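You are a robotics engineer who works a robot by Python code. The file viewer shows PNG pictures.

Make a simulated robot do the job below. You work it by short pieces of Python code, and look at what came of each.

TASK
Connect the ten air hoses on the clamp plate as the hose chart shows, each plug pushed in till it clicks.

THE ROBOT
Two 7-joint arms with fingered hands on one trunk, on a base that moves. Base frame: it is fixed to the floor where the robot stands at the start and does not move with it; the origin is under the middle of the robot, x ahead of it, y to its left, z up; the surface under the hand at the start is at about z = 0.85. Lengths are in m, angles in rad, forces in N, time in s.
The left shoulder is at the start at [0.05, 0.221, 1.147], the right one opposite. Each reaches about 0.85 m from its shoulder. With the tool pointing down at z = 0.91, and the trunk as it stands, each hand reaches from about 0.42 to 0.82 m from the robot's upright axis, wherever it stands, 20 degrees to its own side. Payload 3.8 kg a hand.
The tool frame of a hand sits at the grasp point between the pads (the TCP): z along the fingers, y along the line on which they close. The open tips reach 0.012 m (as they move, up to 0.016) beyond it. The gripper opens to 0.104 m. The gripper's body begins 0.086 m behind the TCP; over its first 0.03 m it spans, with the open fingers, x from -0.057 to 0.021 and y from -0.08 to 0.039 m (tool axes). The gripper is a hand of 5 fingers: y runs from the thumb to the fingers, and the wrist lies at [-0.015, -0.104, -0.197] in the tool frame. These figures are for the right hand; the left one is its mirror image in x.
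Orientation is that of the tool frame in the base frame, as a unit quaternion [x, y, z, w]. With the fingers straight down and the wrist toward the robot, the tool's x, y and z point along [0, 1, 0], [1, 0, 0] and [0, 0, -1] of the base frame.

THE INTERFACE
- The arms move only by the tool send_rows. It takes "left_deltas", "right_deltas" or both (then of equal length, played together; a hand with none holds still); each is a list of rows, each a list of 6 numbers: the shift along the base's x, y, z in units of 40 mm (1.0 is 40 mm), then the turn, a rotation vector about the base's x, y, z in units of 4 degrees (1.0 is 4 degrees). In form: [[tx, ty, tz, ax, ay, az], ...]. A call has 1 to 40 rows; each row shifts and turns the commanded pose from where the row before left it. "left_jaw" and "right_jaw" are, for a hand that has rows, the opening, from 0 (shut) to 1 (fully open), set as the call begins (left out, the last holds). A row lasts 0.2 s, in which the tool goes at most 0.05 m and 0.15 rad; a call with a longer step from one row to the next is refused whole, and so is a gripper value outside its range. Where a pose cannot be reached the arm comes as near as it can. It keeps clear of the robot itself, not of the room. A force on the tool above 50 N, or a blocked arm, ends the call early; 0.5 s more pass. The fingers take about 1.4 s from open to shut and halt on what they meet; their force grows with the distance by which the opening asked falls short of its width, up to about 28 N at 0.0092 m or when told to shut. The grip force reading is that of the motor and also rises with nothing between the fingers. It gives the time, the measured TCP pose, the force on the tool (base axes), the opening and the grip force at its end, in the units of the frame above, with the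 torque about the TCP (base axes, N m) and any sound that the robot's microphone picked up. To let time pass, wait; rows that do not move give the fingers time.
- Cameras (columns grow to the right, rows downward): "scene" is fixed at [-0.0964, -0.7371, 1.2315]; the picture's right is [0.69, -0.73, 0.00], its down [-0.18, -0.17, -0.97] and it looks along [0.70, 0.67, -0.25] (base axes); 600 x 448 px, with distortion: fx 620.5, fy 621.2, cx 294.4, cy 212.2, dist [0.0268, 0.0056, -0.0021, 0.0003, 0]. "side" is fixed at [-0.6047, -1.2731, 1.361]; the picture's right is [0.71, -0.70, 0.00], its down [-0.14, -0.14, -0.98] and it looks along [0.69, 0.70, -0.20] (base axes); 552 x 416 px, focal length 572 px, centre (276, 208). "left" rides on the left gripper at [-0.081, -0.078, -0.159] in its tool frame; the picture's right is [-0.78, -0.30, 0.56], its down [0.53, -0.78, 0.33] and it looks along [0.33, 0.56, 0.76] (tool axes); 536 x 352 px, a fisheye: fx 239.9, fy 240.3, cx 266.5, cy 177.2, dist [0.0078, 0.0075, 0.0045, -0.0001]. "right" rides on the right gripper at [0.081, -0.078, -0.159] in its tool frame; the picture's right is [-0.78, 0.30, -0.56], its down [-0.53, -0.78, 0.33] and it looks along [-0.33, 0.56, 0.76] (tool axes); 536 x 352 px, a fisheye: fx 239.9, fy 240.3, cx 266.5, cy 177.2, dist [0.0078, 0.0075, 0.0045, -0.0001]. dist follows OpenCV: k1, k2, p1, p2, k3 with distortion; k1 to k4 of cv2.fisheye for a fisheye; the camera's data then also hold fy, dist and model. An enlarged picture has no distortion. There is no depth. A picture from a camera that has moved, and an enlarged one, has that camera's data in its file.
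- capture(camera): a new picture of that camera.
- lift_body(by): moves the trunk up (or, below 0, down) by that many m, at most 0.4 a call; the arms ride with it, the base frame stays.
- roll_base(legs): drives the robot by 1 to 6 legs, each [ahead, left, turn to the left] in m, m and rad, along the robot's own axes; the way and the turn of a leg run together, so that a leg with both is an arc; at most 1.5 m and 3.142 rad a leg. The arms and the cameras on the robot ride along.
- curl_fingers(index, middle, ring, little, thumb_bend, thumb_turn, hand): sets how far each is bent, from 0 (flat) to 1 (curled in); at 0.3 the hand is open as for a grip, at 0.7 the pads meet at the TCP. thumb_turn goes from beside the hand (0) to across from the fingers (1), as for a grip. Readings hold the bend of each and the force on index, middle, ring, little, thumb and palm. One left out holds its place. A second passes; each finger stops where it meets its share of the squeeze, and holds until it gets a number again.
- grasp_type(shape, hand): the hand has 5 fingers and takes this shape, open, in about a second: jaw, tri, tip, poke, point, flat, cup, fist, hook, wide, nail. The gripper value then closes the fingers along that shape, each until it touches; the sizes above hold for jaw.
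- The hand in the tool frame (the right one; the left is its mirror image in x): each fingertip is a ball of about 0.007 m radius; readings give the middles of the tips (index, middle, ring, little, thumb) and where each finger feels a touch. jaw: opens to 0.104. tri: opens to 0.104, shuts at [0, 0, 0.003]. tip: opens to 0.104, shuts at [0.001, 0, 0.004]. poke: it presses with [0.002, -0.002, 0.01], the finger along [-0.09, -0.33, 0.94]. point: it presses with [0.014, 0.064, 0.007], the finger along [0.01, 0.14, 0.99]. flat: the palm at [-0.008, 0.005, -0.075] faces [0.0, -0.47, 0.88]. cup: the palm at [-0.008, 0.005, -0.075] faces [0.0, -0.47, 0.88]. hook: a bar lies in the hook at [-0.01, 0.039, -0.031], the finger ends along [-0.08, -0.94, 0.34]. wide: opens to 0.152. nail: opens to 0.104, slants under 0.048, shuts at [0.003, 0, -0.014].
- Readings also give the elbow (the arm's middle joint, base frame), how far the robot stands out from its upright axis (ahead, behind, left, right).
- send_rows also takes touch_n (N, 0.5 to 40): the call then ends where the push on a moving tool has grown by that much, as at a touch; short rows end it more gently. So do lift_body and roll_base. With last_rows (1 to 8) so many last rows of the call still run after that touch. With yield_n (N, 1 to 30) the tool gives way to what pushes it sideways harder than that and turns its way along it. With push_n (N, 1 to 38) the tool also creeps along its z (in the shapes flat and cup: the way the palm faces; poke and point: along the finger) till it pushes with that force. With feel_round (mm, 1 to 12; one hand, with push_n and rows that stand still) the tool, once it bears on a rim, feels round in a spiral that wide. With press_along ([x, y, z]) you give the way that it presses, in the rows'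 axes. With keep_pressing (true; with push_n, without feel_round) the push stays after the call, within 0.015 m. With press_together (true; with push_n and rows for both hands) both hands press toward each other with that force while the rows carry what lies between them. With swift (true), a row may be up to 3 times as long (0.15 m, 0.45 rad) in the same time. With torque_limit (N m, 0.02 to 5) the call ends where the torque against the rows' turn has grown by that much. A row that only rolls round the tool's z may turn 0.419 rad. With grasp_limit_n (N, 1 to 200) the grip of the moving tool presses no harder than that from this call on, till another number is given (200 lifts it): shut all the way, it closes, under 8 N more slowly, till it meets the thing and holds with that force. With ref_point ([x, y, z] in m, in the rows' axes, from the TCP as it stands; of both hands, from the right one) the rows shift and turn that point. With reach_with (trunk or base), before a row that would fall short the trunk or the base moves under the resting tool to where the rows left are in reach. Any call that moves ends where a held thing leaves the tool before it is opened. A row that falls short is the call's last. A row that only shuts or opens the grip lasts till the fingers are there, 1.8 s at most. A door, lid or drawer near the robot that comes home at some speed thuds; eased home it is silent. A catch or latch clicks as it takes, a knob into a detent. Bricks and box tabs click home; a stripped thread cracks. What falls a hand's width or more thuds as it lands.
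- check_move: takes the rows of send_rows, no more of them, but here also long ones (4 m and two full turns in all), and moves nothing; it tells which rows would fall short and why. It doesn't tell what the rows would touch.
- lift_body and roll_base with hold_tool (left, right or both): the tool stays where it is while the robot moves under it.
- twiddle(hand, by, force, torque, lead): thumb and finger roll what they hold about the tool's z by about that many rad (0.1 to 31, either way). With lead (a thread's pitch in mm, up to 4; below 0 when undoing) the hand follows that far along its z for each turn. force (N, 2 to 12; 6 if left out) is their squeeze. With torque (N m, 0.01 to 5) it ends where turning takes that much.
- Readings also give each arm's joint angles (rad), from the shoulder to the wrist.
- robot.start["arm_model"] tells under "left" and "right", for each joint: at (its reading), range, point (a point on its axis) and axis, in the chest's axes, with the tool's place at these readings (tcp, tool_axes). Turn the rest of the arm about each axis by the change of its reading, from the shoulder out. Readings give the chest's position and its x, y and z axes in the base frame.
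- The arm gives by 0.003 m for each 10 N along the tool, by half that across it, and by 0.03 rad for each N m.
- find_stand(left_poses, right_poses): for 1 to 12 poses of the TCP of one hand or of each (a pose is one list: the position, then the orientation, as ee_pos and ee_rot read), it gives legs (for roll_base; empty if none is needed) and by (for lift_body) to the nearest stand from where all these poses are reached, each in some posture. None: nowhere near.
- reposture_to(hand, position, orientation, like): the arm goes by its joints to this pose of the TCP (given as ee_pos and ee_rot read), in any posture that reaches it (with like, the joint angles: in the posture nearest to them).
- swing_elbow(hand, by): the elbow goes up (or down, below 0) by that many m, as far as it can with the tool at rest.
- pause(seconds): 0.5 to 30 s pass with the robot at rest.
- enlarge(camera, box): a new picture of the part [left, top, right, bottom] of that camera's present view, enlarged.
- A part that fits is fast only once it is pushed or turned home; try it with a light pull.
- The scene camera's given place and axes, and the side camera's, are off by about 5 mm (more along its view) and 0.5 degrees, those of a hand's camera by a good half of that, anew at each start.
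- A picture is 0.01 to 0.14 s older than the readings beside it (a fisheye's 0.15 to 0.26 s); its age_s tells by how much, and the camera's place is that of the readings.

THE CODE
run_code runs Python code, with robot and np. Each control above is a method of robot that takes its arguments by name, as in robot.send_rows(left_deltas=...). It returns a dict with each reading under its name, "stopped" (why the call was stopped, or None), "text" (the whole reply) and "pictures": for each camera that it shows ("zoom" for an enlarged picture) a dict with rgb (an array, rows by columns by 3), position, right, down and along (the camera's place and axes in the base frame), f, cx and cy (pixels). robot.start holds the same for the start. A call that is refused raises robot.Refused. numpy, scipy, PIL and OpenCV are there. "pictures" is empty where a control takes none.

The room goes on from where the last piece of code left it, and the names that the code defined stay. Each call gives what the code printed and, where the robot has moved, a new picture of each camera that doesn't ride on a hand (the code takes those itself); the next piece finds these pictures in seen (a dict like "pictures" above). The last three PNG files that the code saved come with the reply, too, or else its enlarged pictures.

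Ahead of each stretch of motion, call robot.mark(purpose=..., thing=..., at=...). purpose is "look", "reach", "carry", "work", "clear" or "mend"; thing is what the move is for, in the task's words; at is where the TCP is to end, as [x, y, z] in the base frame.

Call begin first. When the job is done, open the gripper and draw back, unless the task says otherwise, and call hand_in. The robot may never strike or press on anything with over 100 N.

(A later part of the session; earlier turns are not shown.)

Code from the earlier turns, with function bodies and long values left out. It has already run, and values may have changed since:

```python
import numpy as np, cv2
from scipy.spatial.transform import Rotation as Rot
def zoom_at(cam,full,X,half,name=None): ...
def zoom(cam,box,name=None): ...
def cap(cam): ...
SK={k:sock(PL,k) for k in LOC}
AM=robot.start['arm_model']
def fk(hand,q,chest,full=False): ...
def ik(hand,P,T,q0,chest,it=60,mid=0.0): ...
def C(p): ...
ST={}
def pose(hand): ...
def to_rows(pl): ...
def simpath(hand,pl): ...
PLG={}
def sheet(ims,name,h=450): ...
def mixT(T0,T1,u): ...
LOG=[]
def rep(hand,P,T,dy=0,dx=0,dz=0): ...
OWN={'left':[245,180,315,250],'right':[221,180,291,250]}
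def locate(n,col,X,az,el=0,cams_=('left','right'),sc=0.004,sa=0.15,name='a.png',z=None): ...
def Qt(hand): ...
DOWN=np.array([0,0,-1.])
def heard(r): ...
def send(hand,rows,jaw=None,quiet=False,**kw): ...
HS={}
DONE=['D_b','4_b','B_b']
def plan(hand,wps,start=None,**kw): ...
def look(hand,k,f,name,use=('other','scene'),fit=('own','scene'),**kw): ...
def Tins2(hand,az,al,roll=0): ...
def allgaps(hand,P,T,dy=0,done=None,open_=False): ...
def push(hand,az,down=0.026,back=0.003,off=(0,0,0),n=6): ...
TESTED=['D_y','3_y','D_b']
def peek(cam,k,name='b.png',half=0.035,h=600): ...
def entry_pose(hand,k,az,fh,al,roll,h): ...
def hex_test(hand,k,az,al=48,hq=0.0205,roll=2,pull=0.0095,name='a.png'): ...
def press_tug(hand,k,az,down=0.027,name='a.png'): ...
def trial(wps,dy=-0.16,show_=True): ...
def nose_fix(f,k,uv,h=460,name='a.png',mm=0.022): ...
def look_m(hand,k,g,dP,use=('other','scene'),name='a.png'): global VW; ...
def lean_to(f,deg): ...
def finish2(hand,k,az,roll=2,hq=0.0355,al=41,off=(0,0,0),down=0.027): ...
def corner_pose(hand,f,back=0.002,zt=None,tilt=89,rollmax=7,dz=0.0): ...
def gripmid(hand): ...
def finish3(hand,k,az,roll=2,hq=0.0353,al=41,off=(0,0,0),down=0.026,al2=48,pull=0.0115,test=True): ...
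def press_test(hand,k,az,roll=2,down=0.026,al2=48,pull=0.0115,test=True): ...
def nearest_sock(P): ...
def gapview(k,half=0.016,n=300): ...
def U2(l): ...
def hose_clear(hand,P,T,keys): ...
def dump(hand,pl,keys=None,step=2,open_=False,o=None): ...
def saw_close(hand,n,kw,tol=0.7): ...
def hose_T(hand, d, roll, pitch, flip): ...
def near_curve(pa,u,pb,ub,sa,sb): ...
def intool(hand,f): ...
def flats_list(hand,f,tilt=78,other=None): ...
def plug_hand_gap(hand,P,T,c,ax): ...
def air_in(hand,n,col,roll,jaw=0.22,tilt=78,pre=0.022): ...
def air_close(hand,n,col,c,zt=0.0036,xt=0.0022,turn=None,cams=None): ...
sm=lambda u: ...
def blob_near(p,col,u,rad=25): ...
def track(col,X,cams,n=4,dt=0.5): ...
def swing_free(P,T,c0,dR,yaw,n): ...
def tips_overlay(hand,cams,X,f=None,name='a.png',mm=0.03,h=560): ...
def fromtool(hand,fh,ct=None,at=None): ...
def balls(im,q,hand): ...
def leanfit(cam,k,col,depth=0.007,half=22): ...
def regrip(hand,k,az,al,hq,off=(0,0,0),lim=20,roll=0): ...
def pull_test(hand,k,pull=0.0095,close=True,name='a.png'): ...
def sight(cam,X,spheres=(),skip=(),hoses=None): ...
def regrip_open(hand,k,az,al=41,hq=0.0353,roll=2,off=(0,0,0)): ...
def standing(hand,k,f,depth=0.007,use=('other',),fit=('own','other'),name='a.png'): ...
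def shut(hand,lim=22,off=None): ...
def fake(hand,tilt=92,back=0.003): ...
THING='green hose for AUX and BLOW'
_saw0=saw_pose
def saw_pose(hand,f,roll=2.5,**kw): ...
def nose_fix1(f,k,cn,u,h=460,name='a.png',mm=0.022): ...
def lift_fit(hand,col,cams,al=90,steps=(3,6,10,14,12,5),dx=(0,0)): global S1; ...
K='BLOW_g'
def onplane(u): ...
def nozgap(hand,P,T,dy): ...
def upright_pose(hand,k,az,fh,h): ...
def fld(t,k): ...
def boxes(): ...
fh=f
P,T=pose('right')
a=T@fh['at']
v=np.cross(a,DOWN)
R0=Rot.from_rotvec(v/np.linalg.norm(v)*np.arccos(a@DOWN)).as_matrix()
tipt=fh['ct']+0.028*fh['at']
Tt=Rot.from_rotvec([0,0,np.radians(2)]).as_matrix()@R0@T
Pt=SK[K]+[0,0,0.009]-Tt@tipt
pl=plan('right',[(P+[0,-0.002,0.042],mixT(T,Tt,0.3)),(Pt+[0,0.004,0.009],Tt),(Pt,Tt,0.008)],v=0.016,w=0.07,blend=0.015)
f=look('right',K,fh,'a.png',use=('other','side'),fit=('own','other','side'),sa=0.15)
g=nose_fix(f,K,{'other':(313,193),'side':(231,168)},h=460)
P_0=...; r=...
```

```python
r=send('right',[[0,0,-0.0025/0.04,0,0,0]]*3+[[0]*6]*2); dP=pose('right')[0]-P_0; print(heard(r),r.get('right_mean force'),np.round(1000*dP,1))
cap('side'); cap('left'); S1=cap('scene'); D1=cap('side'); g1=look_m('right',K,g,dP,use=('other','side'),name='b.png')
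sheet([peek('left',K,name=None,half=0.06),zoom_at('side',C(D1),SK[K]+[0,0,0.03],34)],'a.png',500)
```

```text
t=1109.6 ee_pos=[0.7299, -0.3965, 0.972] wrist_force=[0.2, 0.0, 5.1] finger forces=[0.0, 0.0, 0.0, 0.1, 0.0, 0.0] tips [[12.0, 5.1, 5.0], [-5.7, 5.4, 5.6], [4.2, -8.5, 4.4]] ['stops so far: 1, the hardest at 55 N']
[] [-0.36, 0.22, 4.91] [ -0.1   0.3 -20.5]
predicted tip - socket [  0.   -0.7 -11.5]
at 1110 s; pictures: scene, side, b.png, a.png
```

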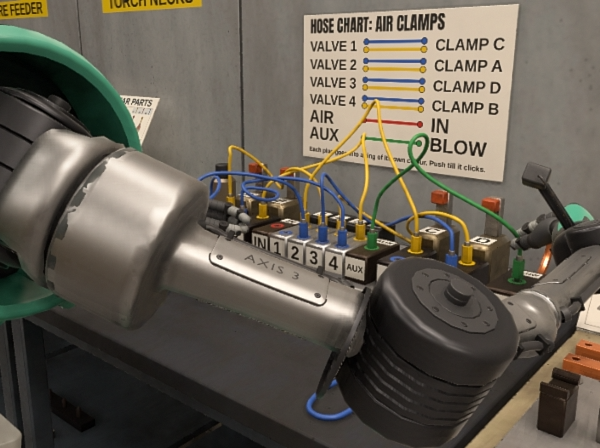

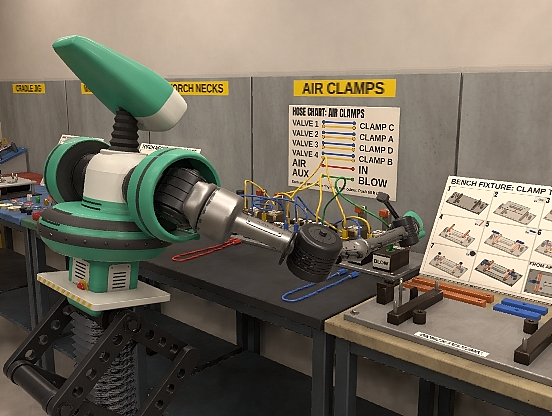

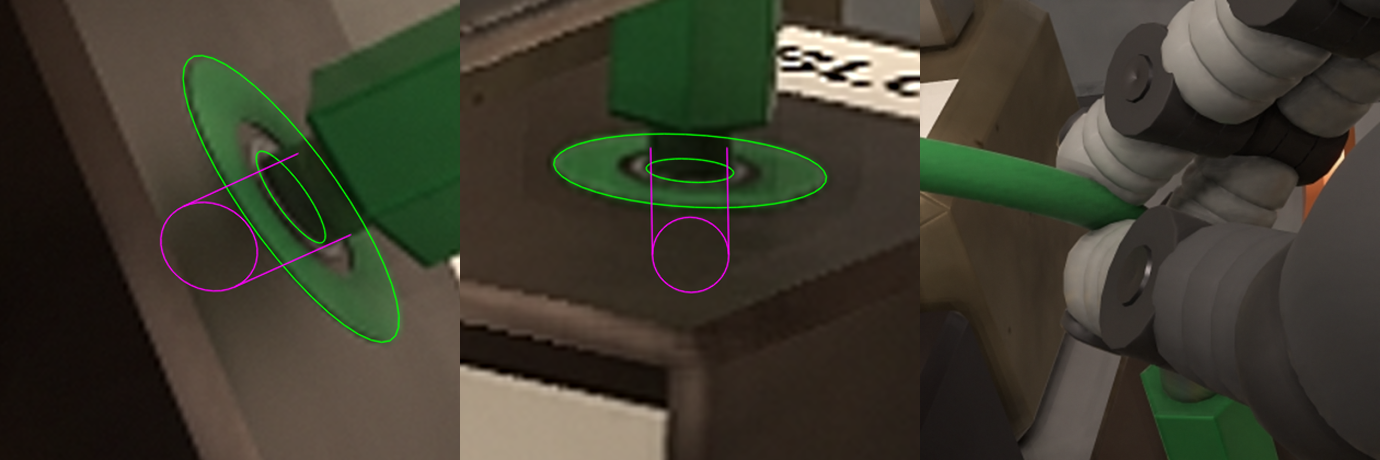

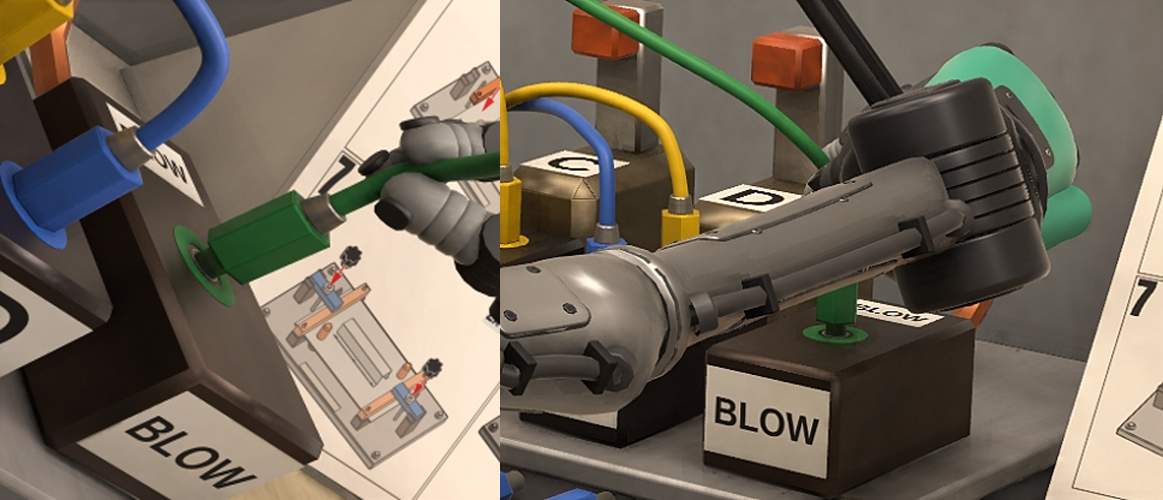

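```python
AZ=66
r=regrip_open('right',K,AZ,al=41,hq=0.0335); cap('side'); cap('left'); cap('right'); S1=cap('scene'); D1=cap('side'); g=standing('right',K,f,depth=0.009,use=('other','side'),fit=('own','other','side'))
```

```text
t=1112.2 ee_pos=[0.7328, -0.3899, 0.9475] wrist_force=[0.5, -0.3, 0.1] finger forces=[0.0, 0.0, 0.0, 0.1, 0.1, 0.0] tips [[9.1, 16.7, 4.6], [-9.2, 16.8, 3.7], [0.7, -17.6, 3.3]] ['stops so far: 1, the hardest at 55 N']
held: centre [-7.6 -2.9 15.1] tilt 44.3 side 0.1 alts [(82.0, [0.0, 0.0, 0.0]), (81.4, [-0.0, -0.0, -0.0])]
own shift [0.1 1.6] 218 other [1.6 0.6] 202 | tip - socket (mm) [-0.1  0.  -7.6] lean (deg) [ 0.6 -3.8]
collar - socket [-0.5  4.4 34.3] collar - grip point [-1.2  3.4  1.2]
at 1112 s; pictures: scene, side, a.png
```

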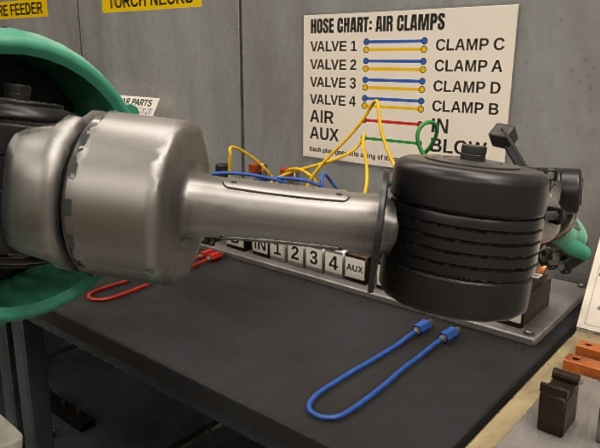

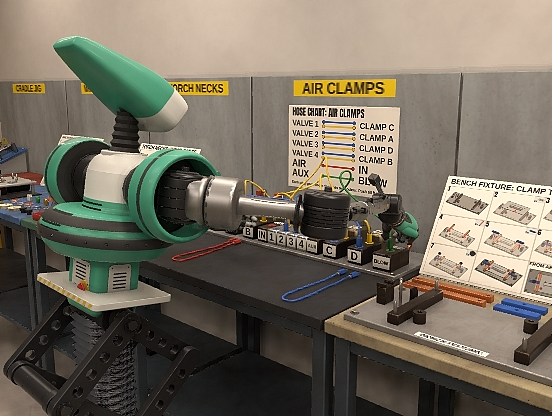

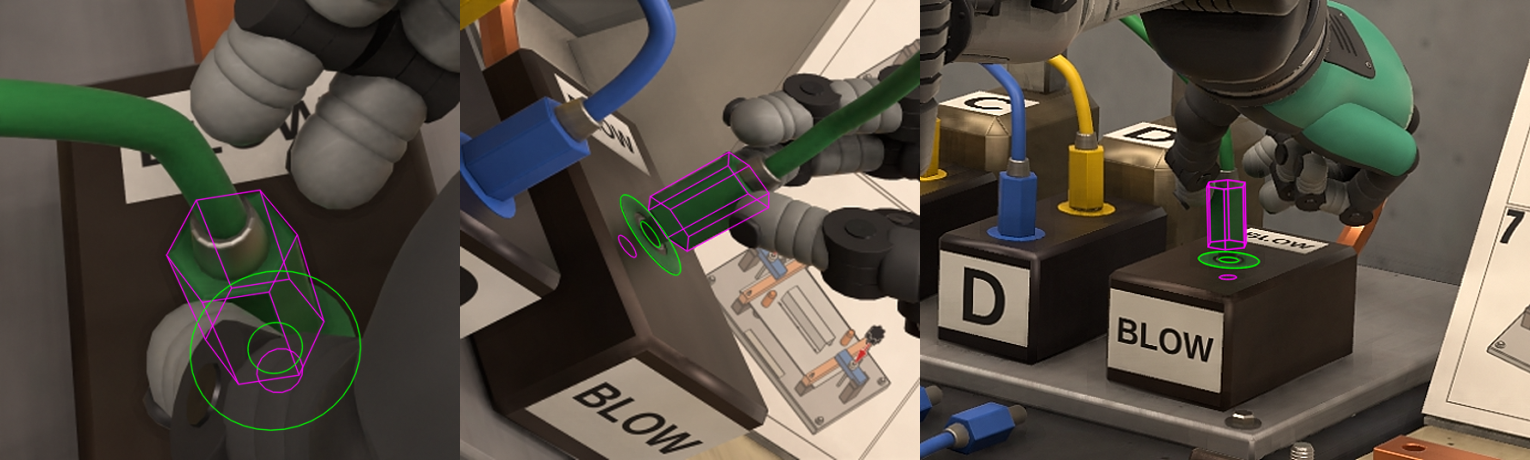

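```python
r=shut('right',off=(-0.0005,0.002,0.0008)); ff=ST['right_finger forces']
if ff[4]>3.5 and ff[0]+ff[1]>3:
    r=push('right',AZ,down=0.025,back=0.004)
    if heard(r) and not r['stopped']: r=hex_test('right',K,AZ,al=48,roll=2,pull=0.0105)
    else: sheet([peek('left',K,name=None),zoom('right',OWN['right'])],'a.png',450)
```

```text
t=1114.1 ee_pos=[0.732, -0.3882, 0.9481] wrist_force=[-1.0, 0.5, 0.1] finger forces=[3.2, 5.2, 0.1, 0.0, 7.6, 0.0] tips [[8.9, 5.5, 4.0], [-9.1, 11.0, 2.5], [0.8, -13.1, 2.4]] ['stops so far: 1, the hardest at 55 N']
t=1115.0 ee_pos=[0.7324, -0.3886, 0.9482] wrist_force=[-1.0, 0.0, 0.3] finger forces=[5.9, 8.2, 0.0, 0.0, 12.4, 0.0] tips [[8.3, 5.6, 3.8], [-8.5, 12.7, 4.4], [0.2, -10.9, 1.8]] ['stops so far: 1, the hardest at 55 N']
[[0.0058, 0.0045, 0.0013], [-0.0086, 0.0083, 0.0087], None, None, [-0.0011, -0.007, 0.0051]] [-2.5, 4.3, 3.3]
t=1116.5 ee_pos=[0.7311, -0.3918, 0.9382] wrist_force=[1.2, -1.7, 20.8] finger forces=[11.7, 18.9, 0.0, 0.0, 25.5, 0.0] tips [[9.9, 7.1, 2.8], [-6.2, 11.3, 3.1], [4.5, -10.8, 2.0]] ['heard: snap', 'stops so far: 1, the hardest at 55 N']
['heard: snap'] [[0.0081, 0.0046, 0.0026], [-0.0027, 0.0082, 0.0069], None, None, [0.0031, -0.0069, 0.0045]] [0.04, 0.0, 0.02]
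t=1117.8 ee_pos=[0.7306, -0.3911, 0.9371] wrist_force=[-0.1, -0.5, -0.2] finger forces=[0.0, 0.0, 0.0, 0.0, 0.1, 0.0] tips [[8.7, 17.5, 4.4], [-8.7, 17.7, 3.7], [0.1, -17.6, 2.9]] ['stops so far: 1, the hardest at 55 N']
t=1119.4 ee_pos=[0.7301, -0.3899, 0.937] wrist_force=[1.4, 0.3, 1.9] finger forces=[12.4, 11.0, 0.0, 0.0, 19.1, 0.1] tips [[9.8, 9.1, 4.0], [-9.5, 12.4, 4.7], [-0.9, -10.4, 2.3]] ['stops so far: 1, the hardest at 55 N']
[0.6, 4.5, 1.0]
t=1120.7 ee_pos=[0.7317, -0.3921, 0.9431] wrist_force=[-2.4, 0.1, -10.3] finger forces=[9.1, 12.7, 0.0, 0.1, 21.2, 0.0] tips [[9.6, 7.8, 2.5], [-8.6, 12.4, 4.5], [-3.4, -9.4, 2.3]] ['stops so far: 1, the hardest at 55 N']
rise 6.1 [] [ 0.68 -0.34  0.87] [-1.25, 0.71, -10.54]
at 1121 s; pictures: scene, side, a.png
```

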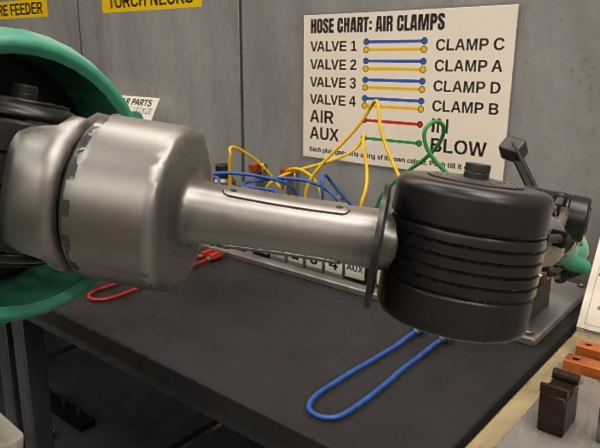

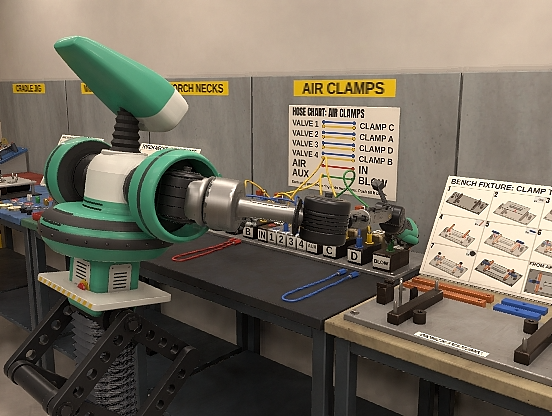

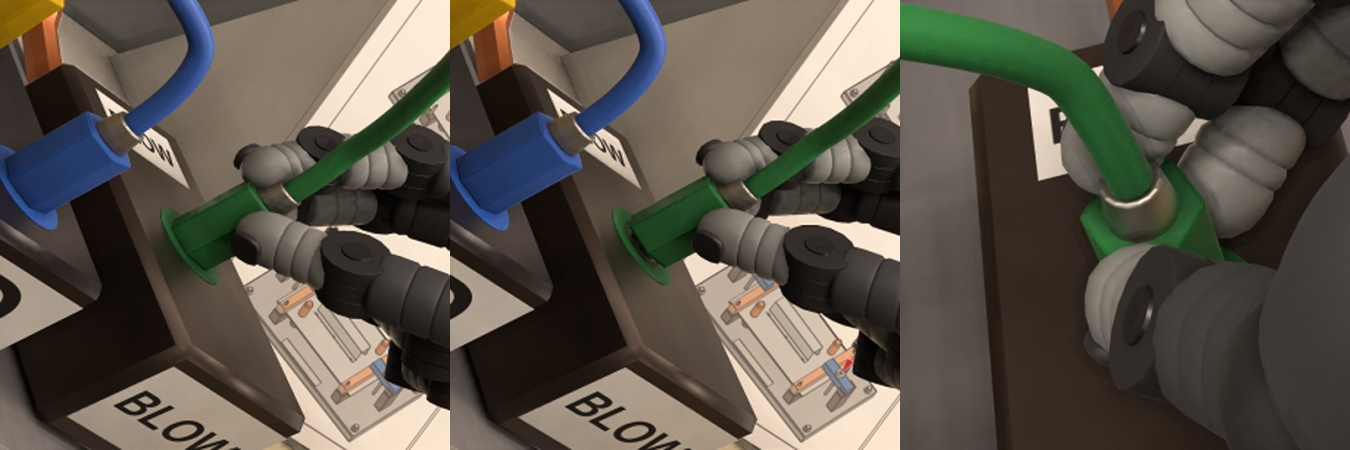

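```python
robot.mark(purpose='work',thing=THING,at=list(map(float,pose('right')[0]-[0,0,0.006])))
r=send('right',[[0,0,-0.0044/0.04,0,0,0]]*5); print(heard(r),ST['right_ft_torque']); DONE.append(K); TESTED.append(K)
cap('side'); cap('left'); D1=cap('side'); sheet([peek('left',K,name=None,half=0.02),zoom_at('side',C(D1),SK[K],34)],'a.png',500)
```

```text
t=1122.0 ee_pos=[0.7311, -0.3905, 0.9371] wrist_force=[-2.0, -0.9, 13.7] finger forces=[16.1, 14.5, 0.0, 0.0, 25.2, 0.1] tips [[10.4, 9.3, 3.2], [-8.1, 11.0, 3.6], [-0.6, -10.1, 2.4]] ['stops so far: 1, the hardest at 55 N']
[] [-0.03, -0.03, 0.02]
at 1122 s; pictures: scene, side, a.png
```

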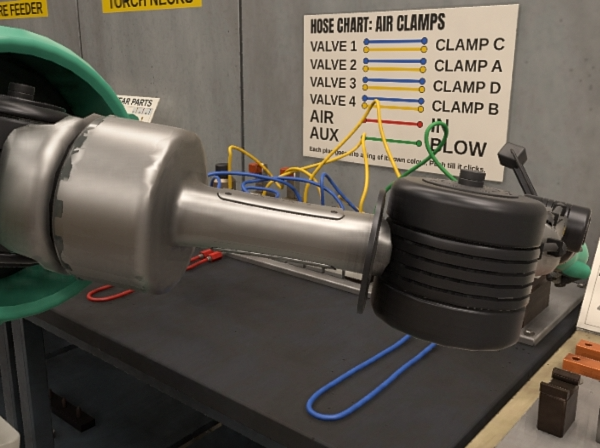

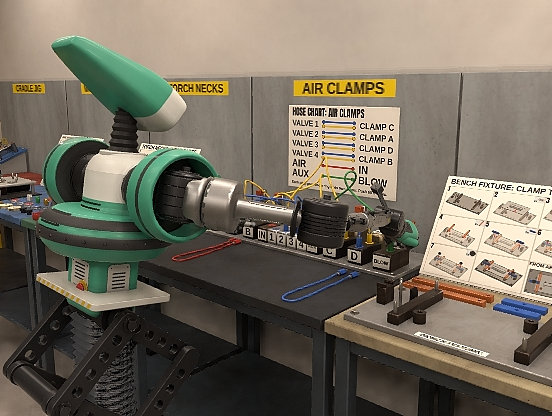

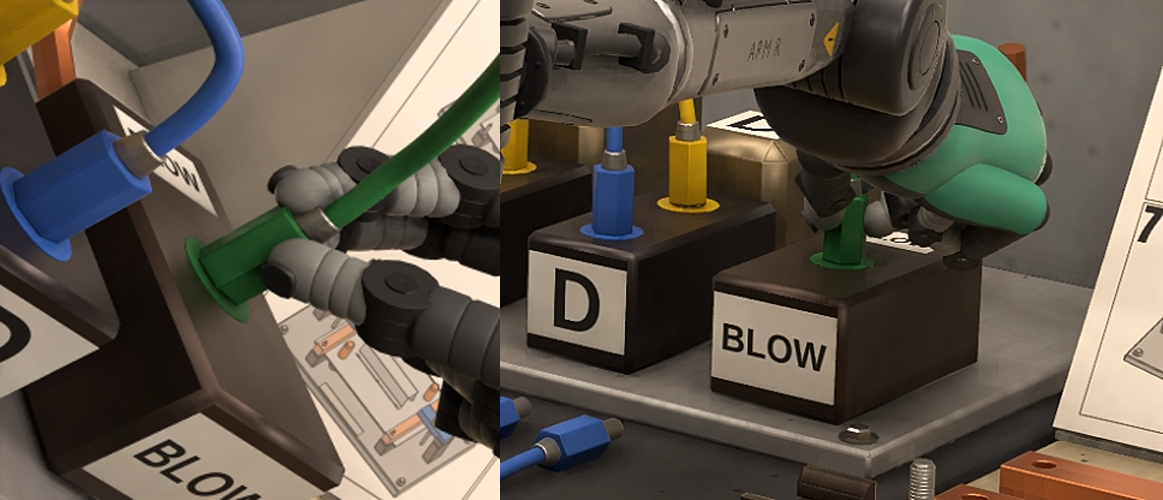

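```python
for n in ('b4L','b4R'):
    for hd in ('left','right'):
        Pg,Tg=saw_pose(hd,PLG[n],al=100.5,zt=0.0146,dy=0.0006,dyaw=1.0); print(n,hd,rep(hd,Pg,Tg),allgaps(hd,Pg,Tg,0.008))
for k,hand,azs in (('1_b','left',(-30,-40,-50,-60)),('1_b','right',(-10,0,10)),('C_b','left',(-20,-35,-50)),('C_b','right',(10,25,40))):
  for az_ in azs:
    s=''
    for al_,ro_ in ((58,4),(62,4),(62,10)):
        Pe,Te=entry_pose(hand,k,az_,fake(hand,86),al_,ro_,-0.003); s+=' %s'%allgaps(hand,Pe,Te,0.002)
    T2=Tins2(hand,az_,48,2); P2_=SK[k]+[0,0,0.0205]-T2@Qt(hand); b=rep(hand,Pe,Te); b2=rep(hand,P2_,T2,dy=0.12 if (hand=='right' and k=='1_b') else 0)
    print(k,hand,az_,s,'test',allgaps(hand,P2_,T2,0.008),b and b[1],b2 and b2[1],{k_:v for k_,v in zip(HS,hose_clear(hand,Pe,Te,list(HS))) if v<10})
```

```text
b4L left None [ 3  4 22 22]
b4L right ([1.39, 0.5, -1.1, 0.67, 1.86, -1.63, -1.4], 0.38, [0.33, -0.44, 1.07]) [ 3  4 21 25]
b4R left None [ 3  4 27 19]
b4R right ([1.42, 0.45, -1.02, 0.46, 1.77, -1.71, -1.54], 0.29, [0.34, -0.42, 1.08]) [ 3  4 27 36]
1_b left -30  [10  6  7 13] [11  4  8 14] [12  6  6 13] test [ 7 13 16 24] 0.65 0.62 {'4Bb': -3}
1_b left -40  [10  3  7 15] [11  0  8 15] [12  2  7 15] test [ 7 13 18 26] 0.75 0.77 {'4Bb': 1, '2Ab': -2}
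1_b left -50  [10  2  8 15] [11 -1 10 16] [12  0  9 16] test [ 7  9 20 27] 0.76 0.77 {'4Bb': 3, '2Ab': -25}
1_b left -60  [10  2 10 17] [11 -1 12 18] [12  0 11 19] test [ 7  8 14 15] 0.8 0.82 {'4Bb': 0, '2Ab': -37}
1_b right -10  [10 13  4  3] [11 12  5  4] [12 13  8  9] test [ 7 13  6  7] None 0.06 {'4Bb': -10, '2Ab': -36}
1_b right 0  [10 13  2  0] [11 12  3  2] [12 13  6  6] test [ 7 13  4  3] None 0.19 {'4Bb': -14, '2Ab': -37}
1_b right 10  [10 12  0 -3] [11 10  0 -2] [12 12  4  4] test [ 7 13  2 -2] None 0.26 {'4Bb': -15, '2Ab': -32}
C_b left -20  [10  9 21 24] [11  7 23 26] [12  8 25 27] test [ 7 13 28 25] 0.04 0.07 {}
C_b left -35  [10  5 20 20] [11  3 19 20] [12  5 24 24] test [ 7 13 20 20] 0.22 0.24 {}
C_b left -50  [10  2 17 16] [11 -1 16 15] [12  0 21 19] test [ 7  9 12 12] 0.45 0.4 {}
C_b right 10  [10 11 23 27] [11 10 26 29] [12 11 26 28] test [ 7 13 34 39] 0.39 0.35 {}
C_b right 25  [10  9 21 24] [11  8 23 26] [12  9 25 27] test [ 7 13 31 35] 0.7 0.54 {}
C_b right 40  [10  6 20 23] [11  5 22 25] [12  5 25 27] test [ 7 13 28 27] 0.8 0.69 {}
at 1122 s; pictures: none, as the robot has not moved
```

```python
import inspect, time
S1=cap('scene'); D1=cap('side'); _=cap('left'); Lp=cap('left'); Rp=cap('right')
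print({k:np.round(v,3).tolist() for k,v in SK.items()})
print(DONE, pose('left')[0], pose('right')[0]); print(ST.keys())
sheet([S1,D1],'a.png',600); sheet([Lp,Rp],'b.png',600)
z=zoom_at('scene',C(S1),np.array([0.6,-0.15,0.88]),170); sheet([z],'c.png',900)
```

```text
{'AIR_r': [0.696, 0.315, 0.912], 'IN_r': [0.709, 0.069, 0.912], 'AUX_g': [0.72, -0.143, 0.912], 'BLOW_g': [0.733, -0.389, 0.912], 'A_b': [0.676, 0.223, 0.912], 'A_y': [0.731, 0.226, 0.912], 'B_b': [0.68, 0.133, 0.912], 'B_y': [0.735, 0.136, 0.912], '1_b': [0.686, 0.025, 0.912], '1_y': [0.741, 0.027, 0.912], '2_b': [0.688, -0.017, 0.912], '2_y': [0.743, -0.014, 0.912], '3_b': [0.69, -0.059, 0.912], '3_y': [0.745, -0.056, 0.912], '4_b': [0.693, -0.101, 0.912], '4_y': [0.748, -0.098, 0.912], 'C_b': [0.698, -0.21, 0.912], 'C_y': [0.753, -0.207, 0.912], 'D_b': [0.703, -0.3, 0.912], 'D_y': [0.758, -0.297, 0.912]}
['D_b', '4_b', 'B_b', '3_b', 'D_y', '3_y', 'B_y', '4_y', '2_y', 'A_y', '2_b', 'A_b', 'C_y', '1_y', 'AUX_g', 'BLOW_g'] [ 0.5298 -0.0241  0.9644] [ 0.7311 -0.3905  0.9371]
dict_keys(['stopped', 'text', 't', 'left_ee_pos', 'left_ee_rot', 'left_wrist_force', 'left_ft_torque', 'left_finger_gap', 'left_grip_force', 'left_shape', 'left_bend', 'left_finger forces', 'left_fingertips', 'left_joint angles', 'left_elbow', 'right_ee_pos', 'right_ee_rot', 'right_wrist_force', 'right_ft_torque', 'right_finger_gap', 'right_grip_force', 'right_shape', 'right_bend', 'right_finger forces', 'right_fingertips', 'right_joint angles', 'right_elbow', 'trunk travel left (down, up)', 'robot x, y, heading', 'stands out', 'chest position', 'chest axes', "right joints allow a turn about the tool's z of", 'right_touch', 'left_mean force', 'right_mean force', 'stopped in row 4 (right hand)', 'heard', "left joints allow a turn about the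 tool's z of", 'left_touch', 'stopped in row 1 (left hand)', 'stopped in row 3 (left hand)', 'stopped in row 5 (left hand)', 'stopped in row 4 (left hand)', 'stopped in row 2 (left hand)', 'stops so far', 'stopped in row 2 (right hand)', 'stopped in row 15 (right hand)'])
at 1122 s; pictures: a.png, b.png, c.png
```

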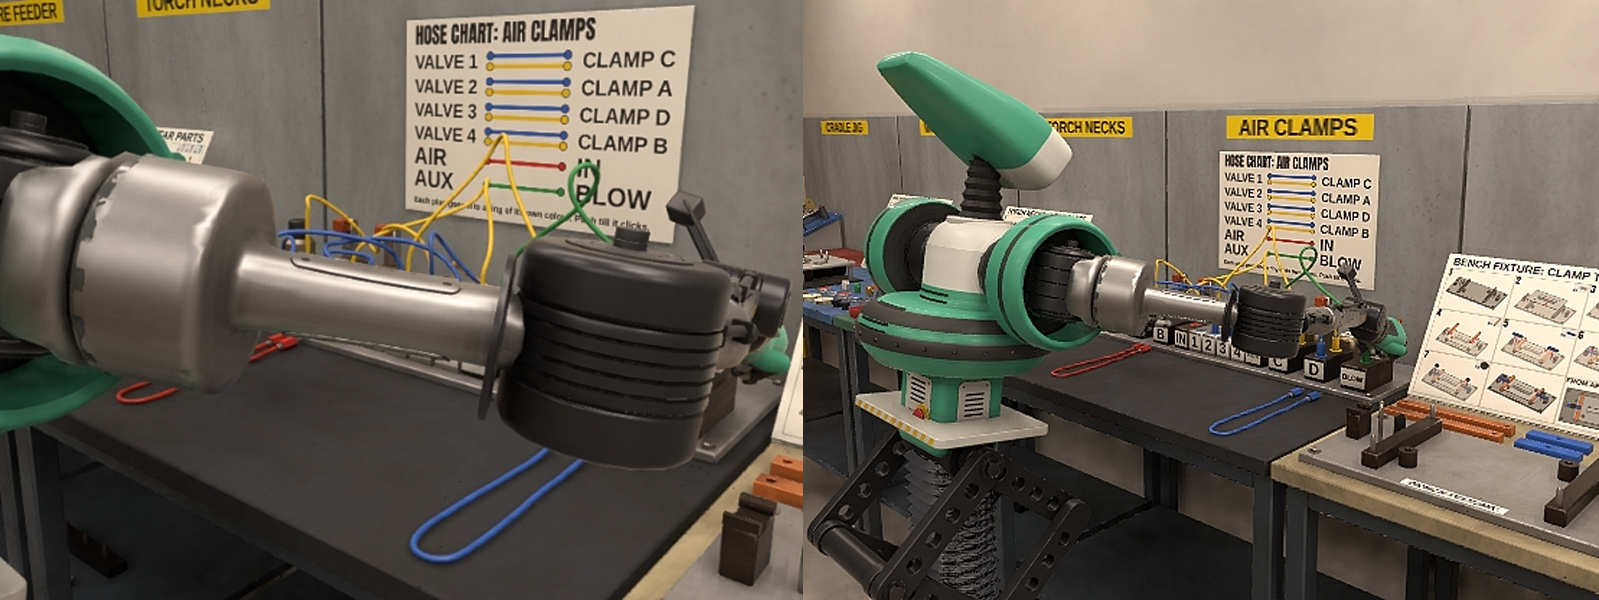

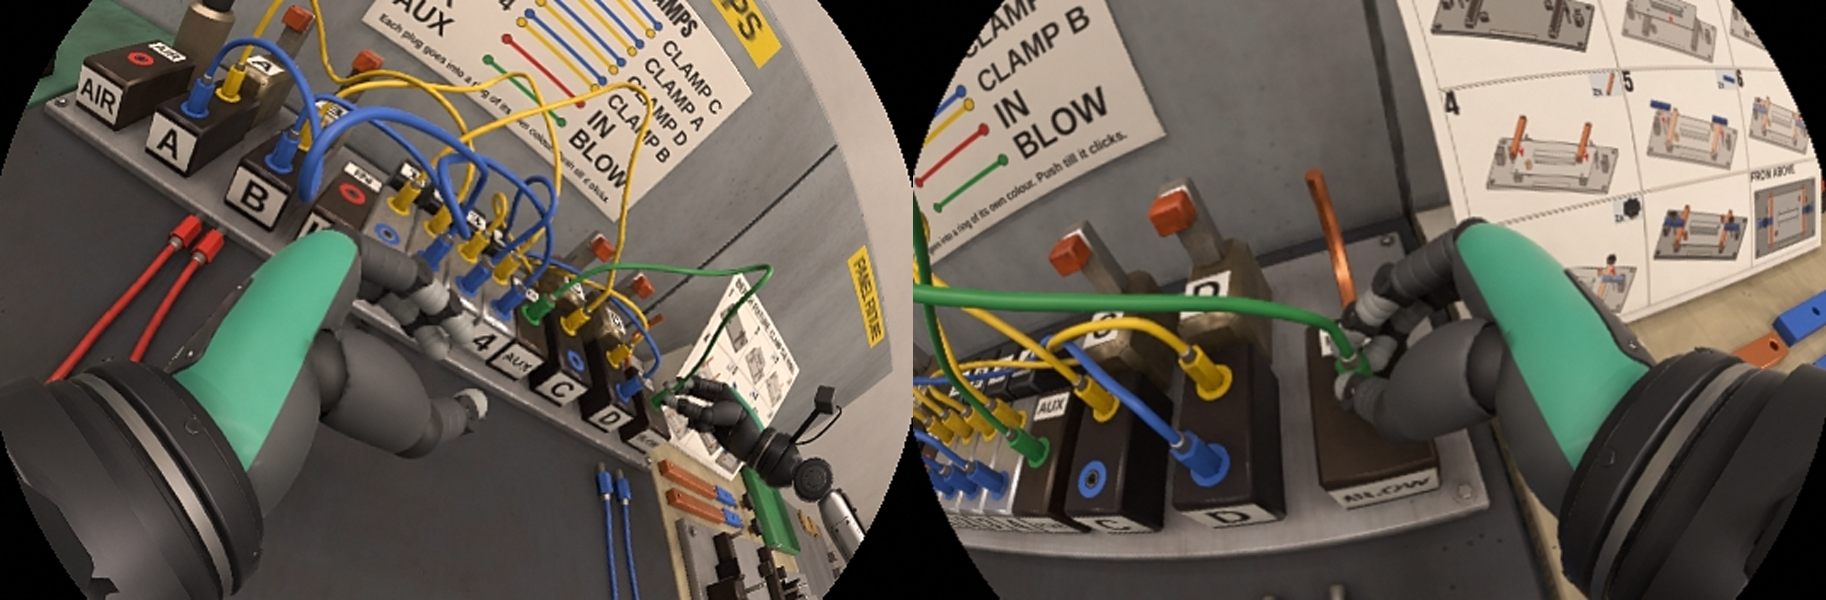

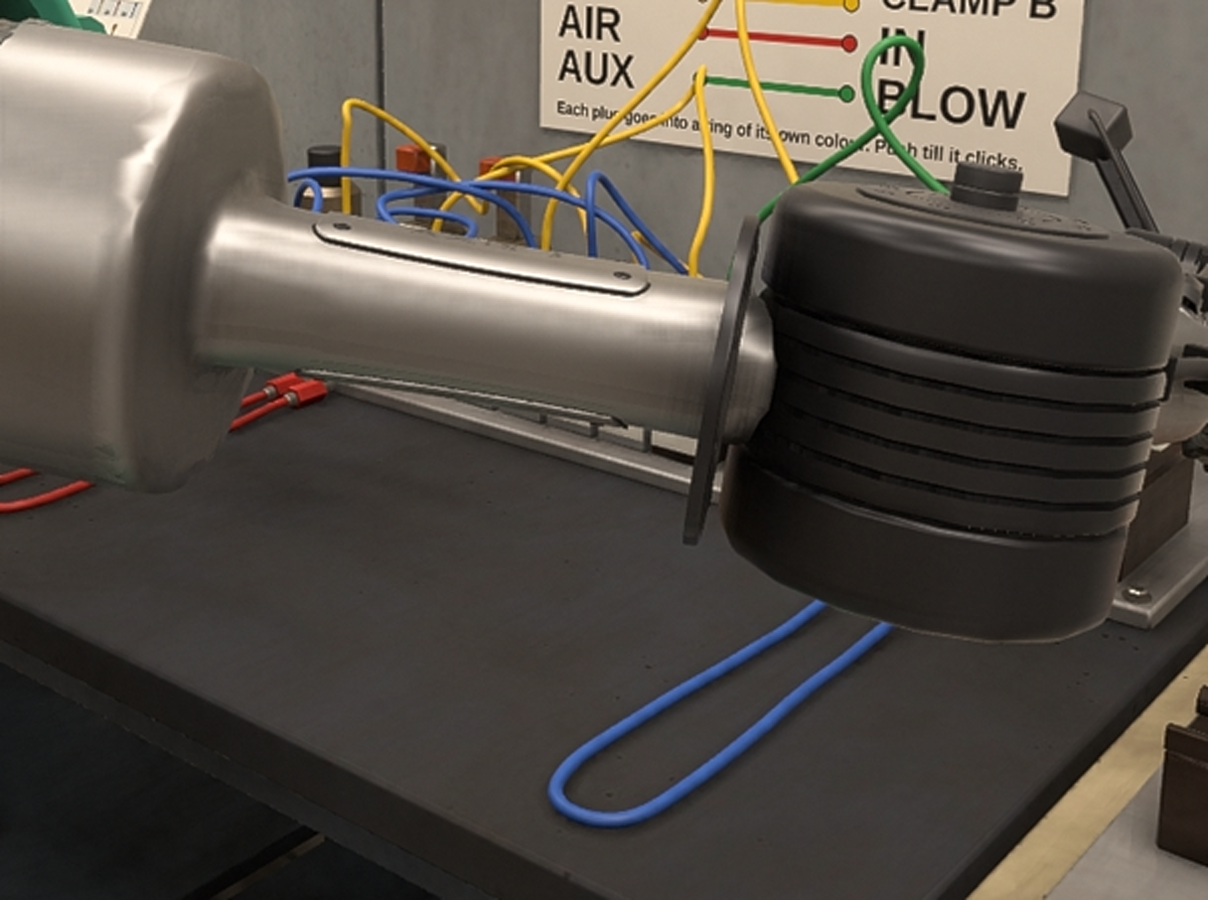

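```python
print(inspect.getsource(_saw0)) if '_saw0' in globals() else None
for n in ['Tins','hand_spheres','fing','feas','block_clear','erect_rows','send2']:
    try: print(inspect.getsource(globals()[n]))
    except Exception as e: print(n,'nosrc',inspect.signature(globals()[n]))
f=locate('b4L','b',[0.608,-0.314,0.8585],2,cams_=('left','side'),z=.0005,name='a.png')
f=locate('b4R','b',[0.612,-0.35,0.8585],2,cams_=('left','side'),z=.0005,name='b.png')
print(ST['robot x, y, heading'],ST['chest position'],ST['trunk travel left (down, up)'],ST['stands out'])
```

```text
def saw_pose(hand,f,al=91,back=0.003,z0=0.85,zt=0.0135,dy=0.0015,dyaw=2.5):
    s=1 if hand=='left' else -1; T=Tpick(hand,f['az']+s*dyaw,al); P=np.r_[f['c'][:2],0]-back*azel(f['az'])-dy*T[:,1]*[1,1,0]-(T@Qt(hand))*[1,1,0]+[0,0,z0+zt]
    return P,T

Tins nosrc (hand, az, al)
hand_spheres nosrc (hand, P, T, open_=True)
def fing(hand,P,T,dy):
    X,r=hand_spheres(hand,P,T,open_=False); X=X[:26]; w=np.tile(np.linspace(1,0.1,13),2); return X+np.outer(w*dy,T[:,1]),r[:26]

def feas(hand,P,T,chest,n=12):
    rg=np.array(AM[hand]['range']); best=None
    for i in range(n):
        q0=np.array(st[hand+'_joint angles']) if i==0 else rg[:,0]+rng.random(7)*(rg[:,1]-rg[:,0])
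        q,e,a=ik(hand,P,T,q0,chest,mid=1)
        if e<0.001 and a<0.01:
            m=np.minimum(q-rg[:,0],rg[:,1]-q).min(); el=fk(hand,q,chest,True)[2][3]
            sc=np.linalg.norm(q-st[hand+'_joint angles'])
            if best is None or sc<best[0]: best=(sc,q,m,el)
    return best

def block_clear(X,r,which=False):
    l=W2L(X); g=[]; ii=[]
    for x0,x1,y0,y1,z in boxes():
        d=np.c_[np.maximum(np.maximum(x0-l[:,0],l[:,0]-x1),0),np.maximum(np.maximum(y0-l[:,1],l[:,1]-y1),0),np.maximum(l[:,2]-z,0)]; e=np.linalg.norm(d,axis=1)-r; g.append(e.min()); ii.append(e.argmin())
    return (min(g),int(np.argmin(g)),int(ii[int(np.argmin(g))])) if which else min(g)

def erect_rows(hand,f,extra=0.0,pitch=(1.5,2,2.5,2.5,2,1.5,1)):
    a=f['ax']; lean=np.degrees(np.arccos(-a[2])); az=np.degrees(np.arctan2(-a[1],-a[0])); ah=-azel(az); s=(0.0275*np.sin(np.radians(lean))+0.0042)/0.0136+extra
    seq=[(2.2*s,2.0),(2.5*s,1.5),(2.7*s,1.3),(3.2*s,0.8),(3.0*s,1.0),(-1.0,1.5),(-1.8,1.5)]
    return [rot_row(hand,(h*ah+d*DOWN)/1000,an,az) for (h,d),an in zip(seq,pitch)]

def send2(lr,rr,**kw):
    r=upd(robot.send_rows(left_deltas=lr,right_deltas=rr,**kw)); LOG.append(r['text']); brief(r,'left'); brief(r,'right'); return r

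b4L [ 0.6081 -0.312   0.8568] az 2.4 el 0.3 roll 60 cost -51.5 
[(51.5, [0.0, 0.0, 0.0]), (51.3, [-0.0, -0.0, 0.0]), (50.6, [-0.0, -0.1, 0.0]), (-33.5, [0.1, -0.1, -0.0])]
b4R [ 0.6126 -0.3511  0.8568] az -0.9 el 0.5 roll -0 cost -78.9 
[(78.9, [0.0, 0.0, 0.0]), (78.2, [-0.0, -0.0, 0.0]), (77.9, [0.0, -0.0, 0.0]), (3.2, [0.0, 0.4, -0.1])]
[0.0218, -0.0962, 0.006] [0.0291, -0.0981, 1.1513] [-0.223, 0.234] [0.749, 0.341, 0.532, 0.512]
at 1122 s; pictures: a.png, b.png
```

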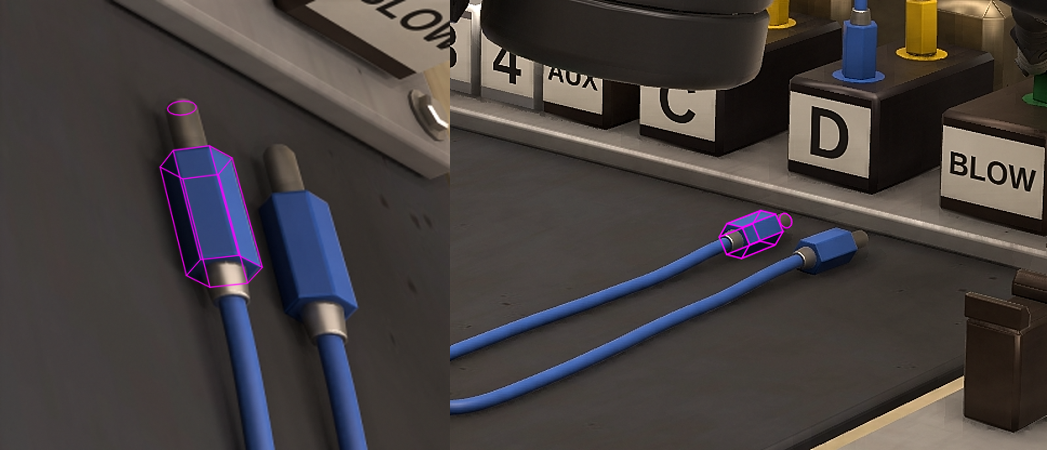

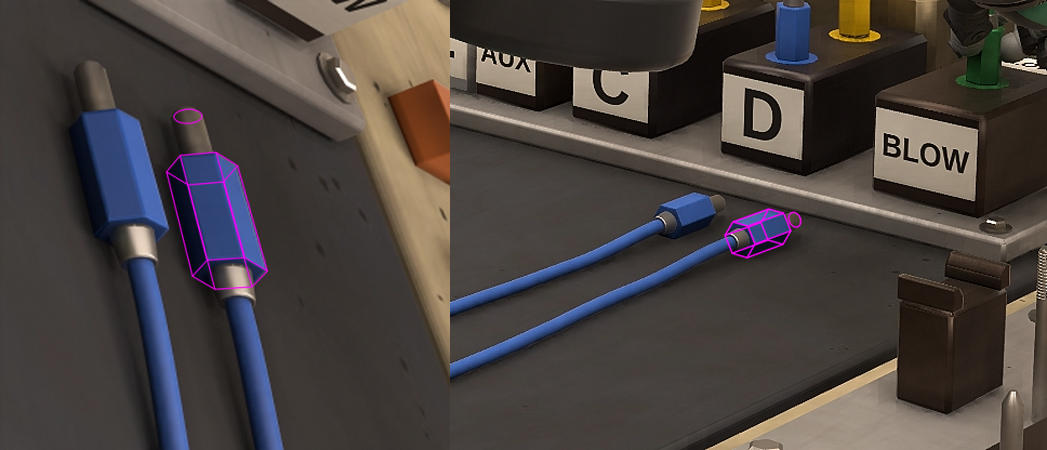

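```python
f=PLG['b4L']; kw=dict(al=100.5,dy=.0006,dyaw=1,back=.0025)
Pg,Tg=saw_pose('left',f,zt=.0136,**kw); Ph,Th=saw_pose('left',f,zt=.034,**kw)
q=lambda P,T:[*map(float,P),*map(float,Rot.from_matrix(T).as_quat())]
print(robot.find_stand(left_poses=[q(Pg,Tg),q(Ph,Th)])['text'])
for dy in(0,-0.03,-0.06,-0.08,-0.1,-0.12):
    print(dy,rep('left',Pg,Tg,dy=dy),rep('left',Pg,Tg,dy=dy,dx=0.02),rep('left',Pg,Tg,dy=dy,dz=-0.05),rep('left',Pg,Tg,dy=dy,dz=0.05))
print(AM['left']['range']); print(ST['left_joint angles'],ST['left_bend'],ST['right_bend'])
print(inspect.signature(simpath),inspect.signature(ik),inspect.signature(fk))
print([l for l in LOG if 'roll' in l[:200]][-3:])
```

```text
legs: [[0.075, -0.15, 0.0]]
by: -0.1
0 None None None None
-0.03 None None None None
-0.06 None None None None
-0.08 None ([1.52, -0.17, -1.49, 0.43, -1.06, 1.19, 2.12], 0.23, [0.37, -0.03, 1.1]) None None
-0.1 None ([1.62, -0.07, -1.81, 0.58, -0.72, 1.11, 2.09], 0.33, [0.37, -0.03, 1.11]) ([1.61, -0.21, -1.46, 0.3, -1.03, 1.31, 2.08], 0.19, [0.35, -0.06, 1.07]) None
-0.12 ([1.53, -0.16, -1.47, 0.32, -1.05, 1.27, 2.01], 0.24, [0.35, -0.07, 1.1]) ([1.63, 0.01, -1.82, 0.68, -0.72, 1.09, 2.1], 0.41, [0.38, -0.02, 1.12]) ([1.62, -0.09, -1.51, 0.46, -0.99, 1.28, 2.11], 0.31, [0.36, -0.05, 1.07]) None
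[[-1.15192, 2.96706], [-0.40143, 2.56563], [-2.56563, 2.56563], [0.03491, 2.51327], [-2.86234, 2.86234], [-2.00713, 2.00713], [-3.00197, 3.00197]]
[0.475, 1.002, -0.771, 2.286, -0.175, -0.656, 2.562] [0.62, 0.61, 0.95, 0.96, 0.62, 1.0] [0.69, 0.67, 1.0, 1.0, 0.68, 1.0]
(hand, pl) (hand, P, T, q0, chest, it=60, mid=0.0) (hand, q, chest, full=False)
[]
at 1122 s; pictures: scene, side
```

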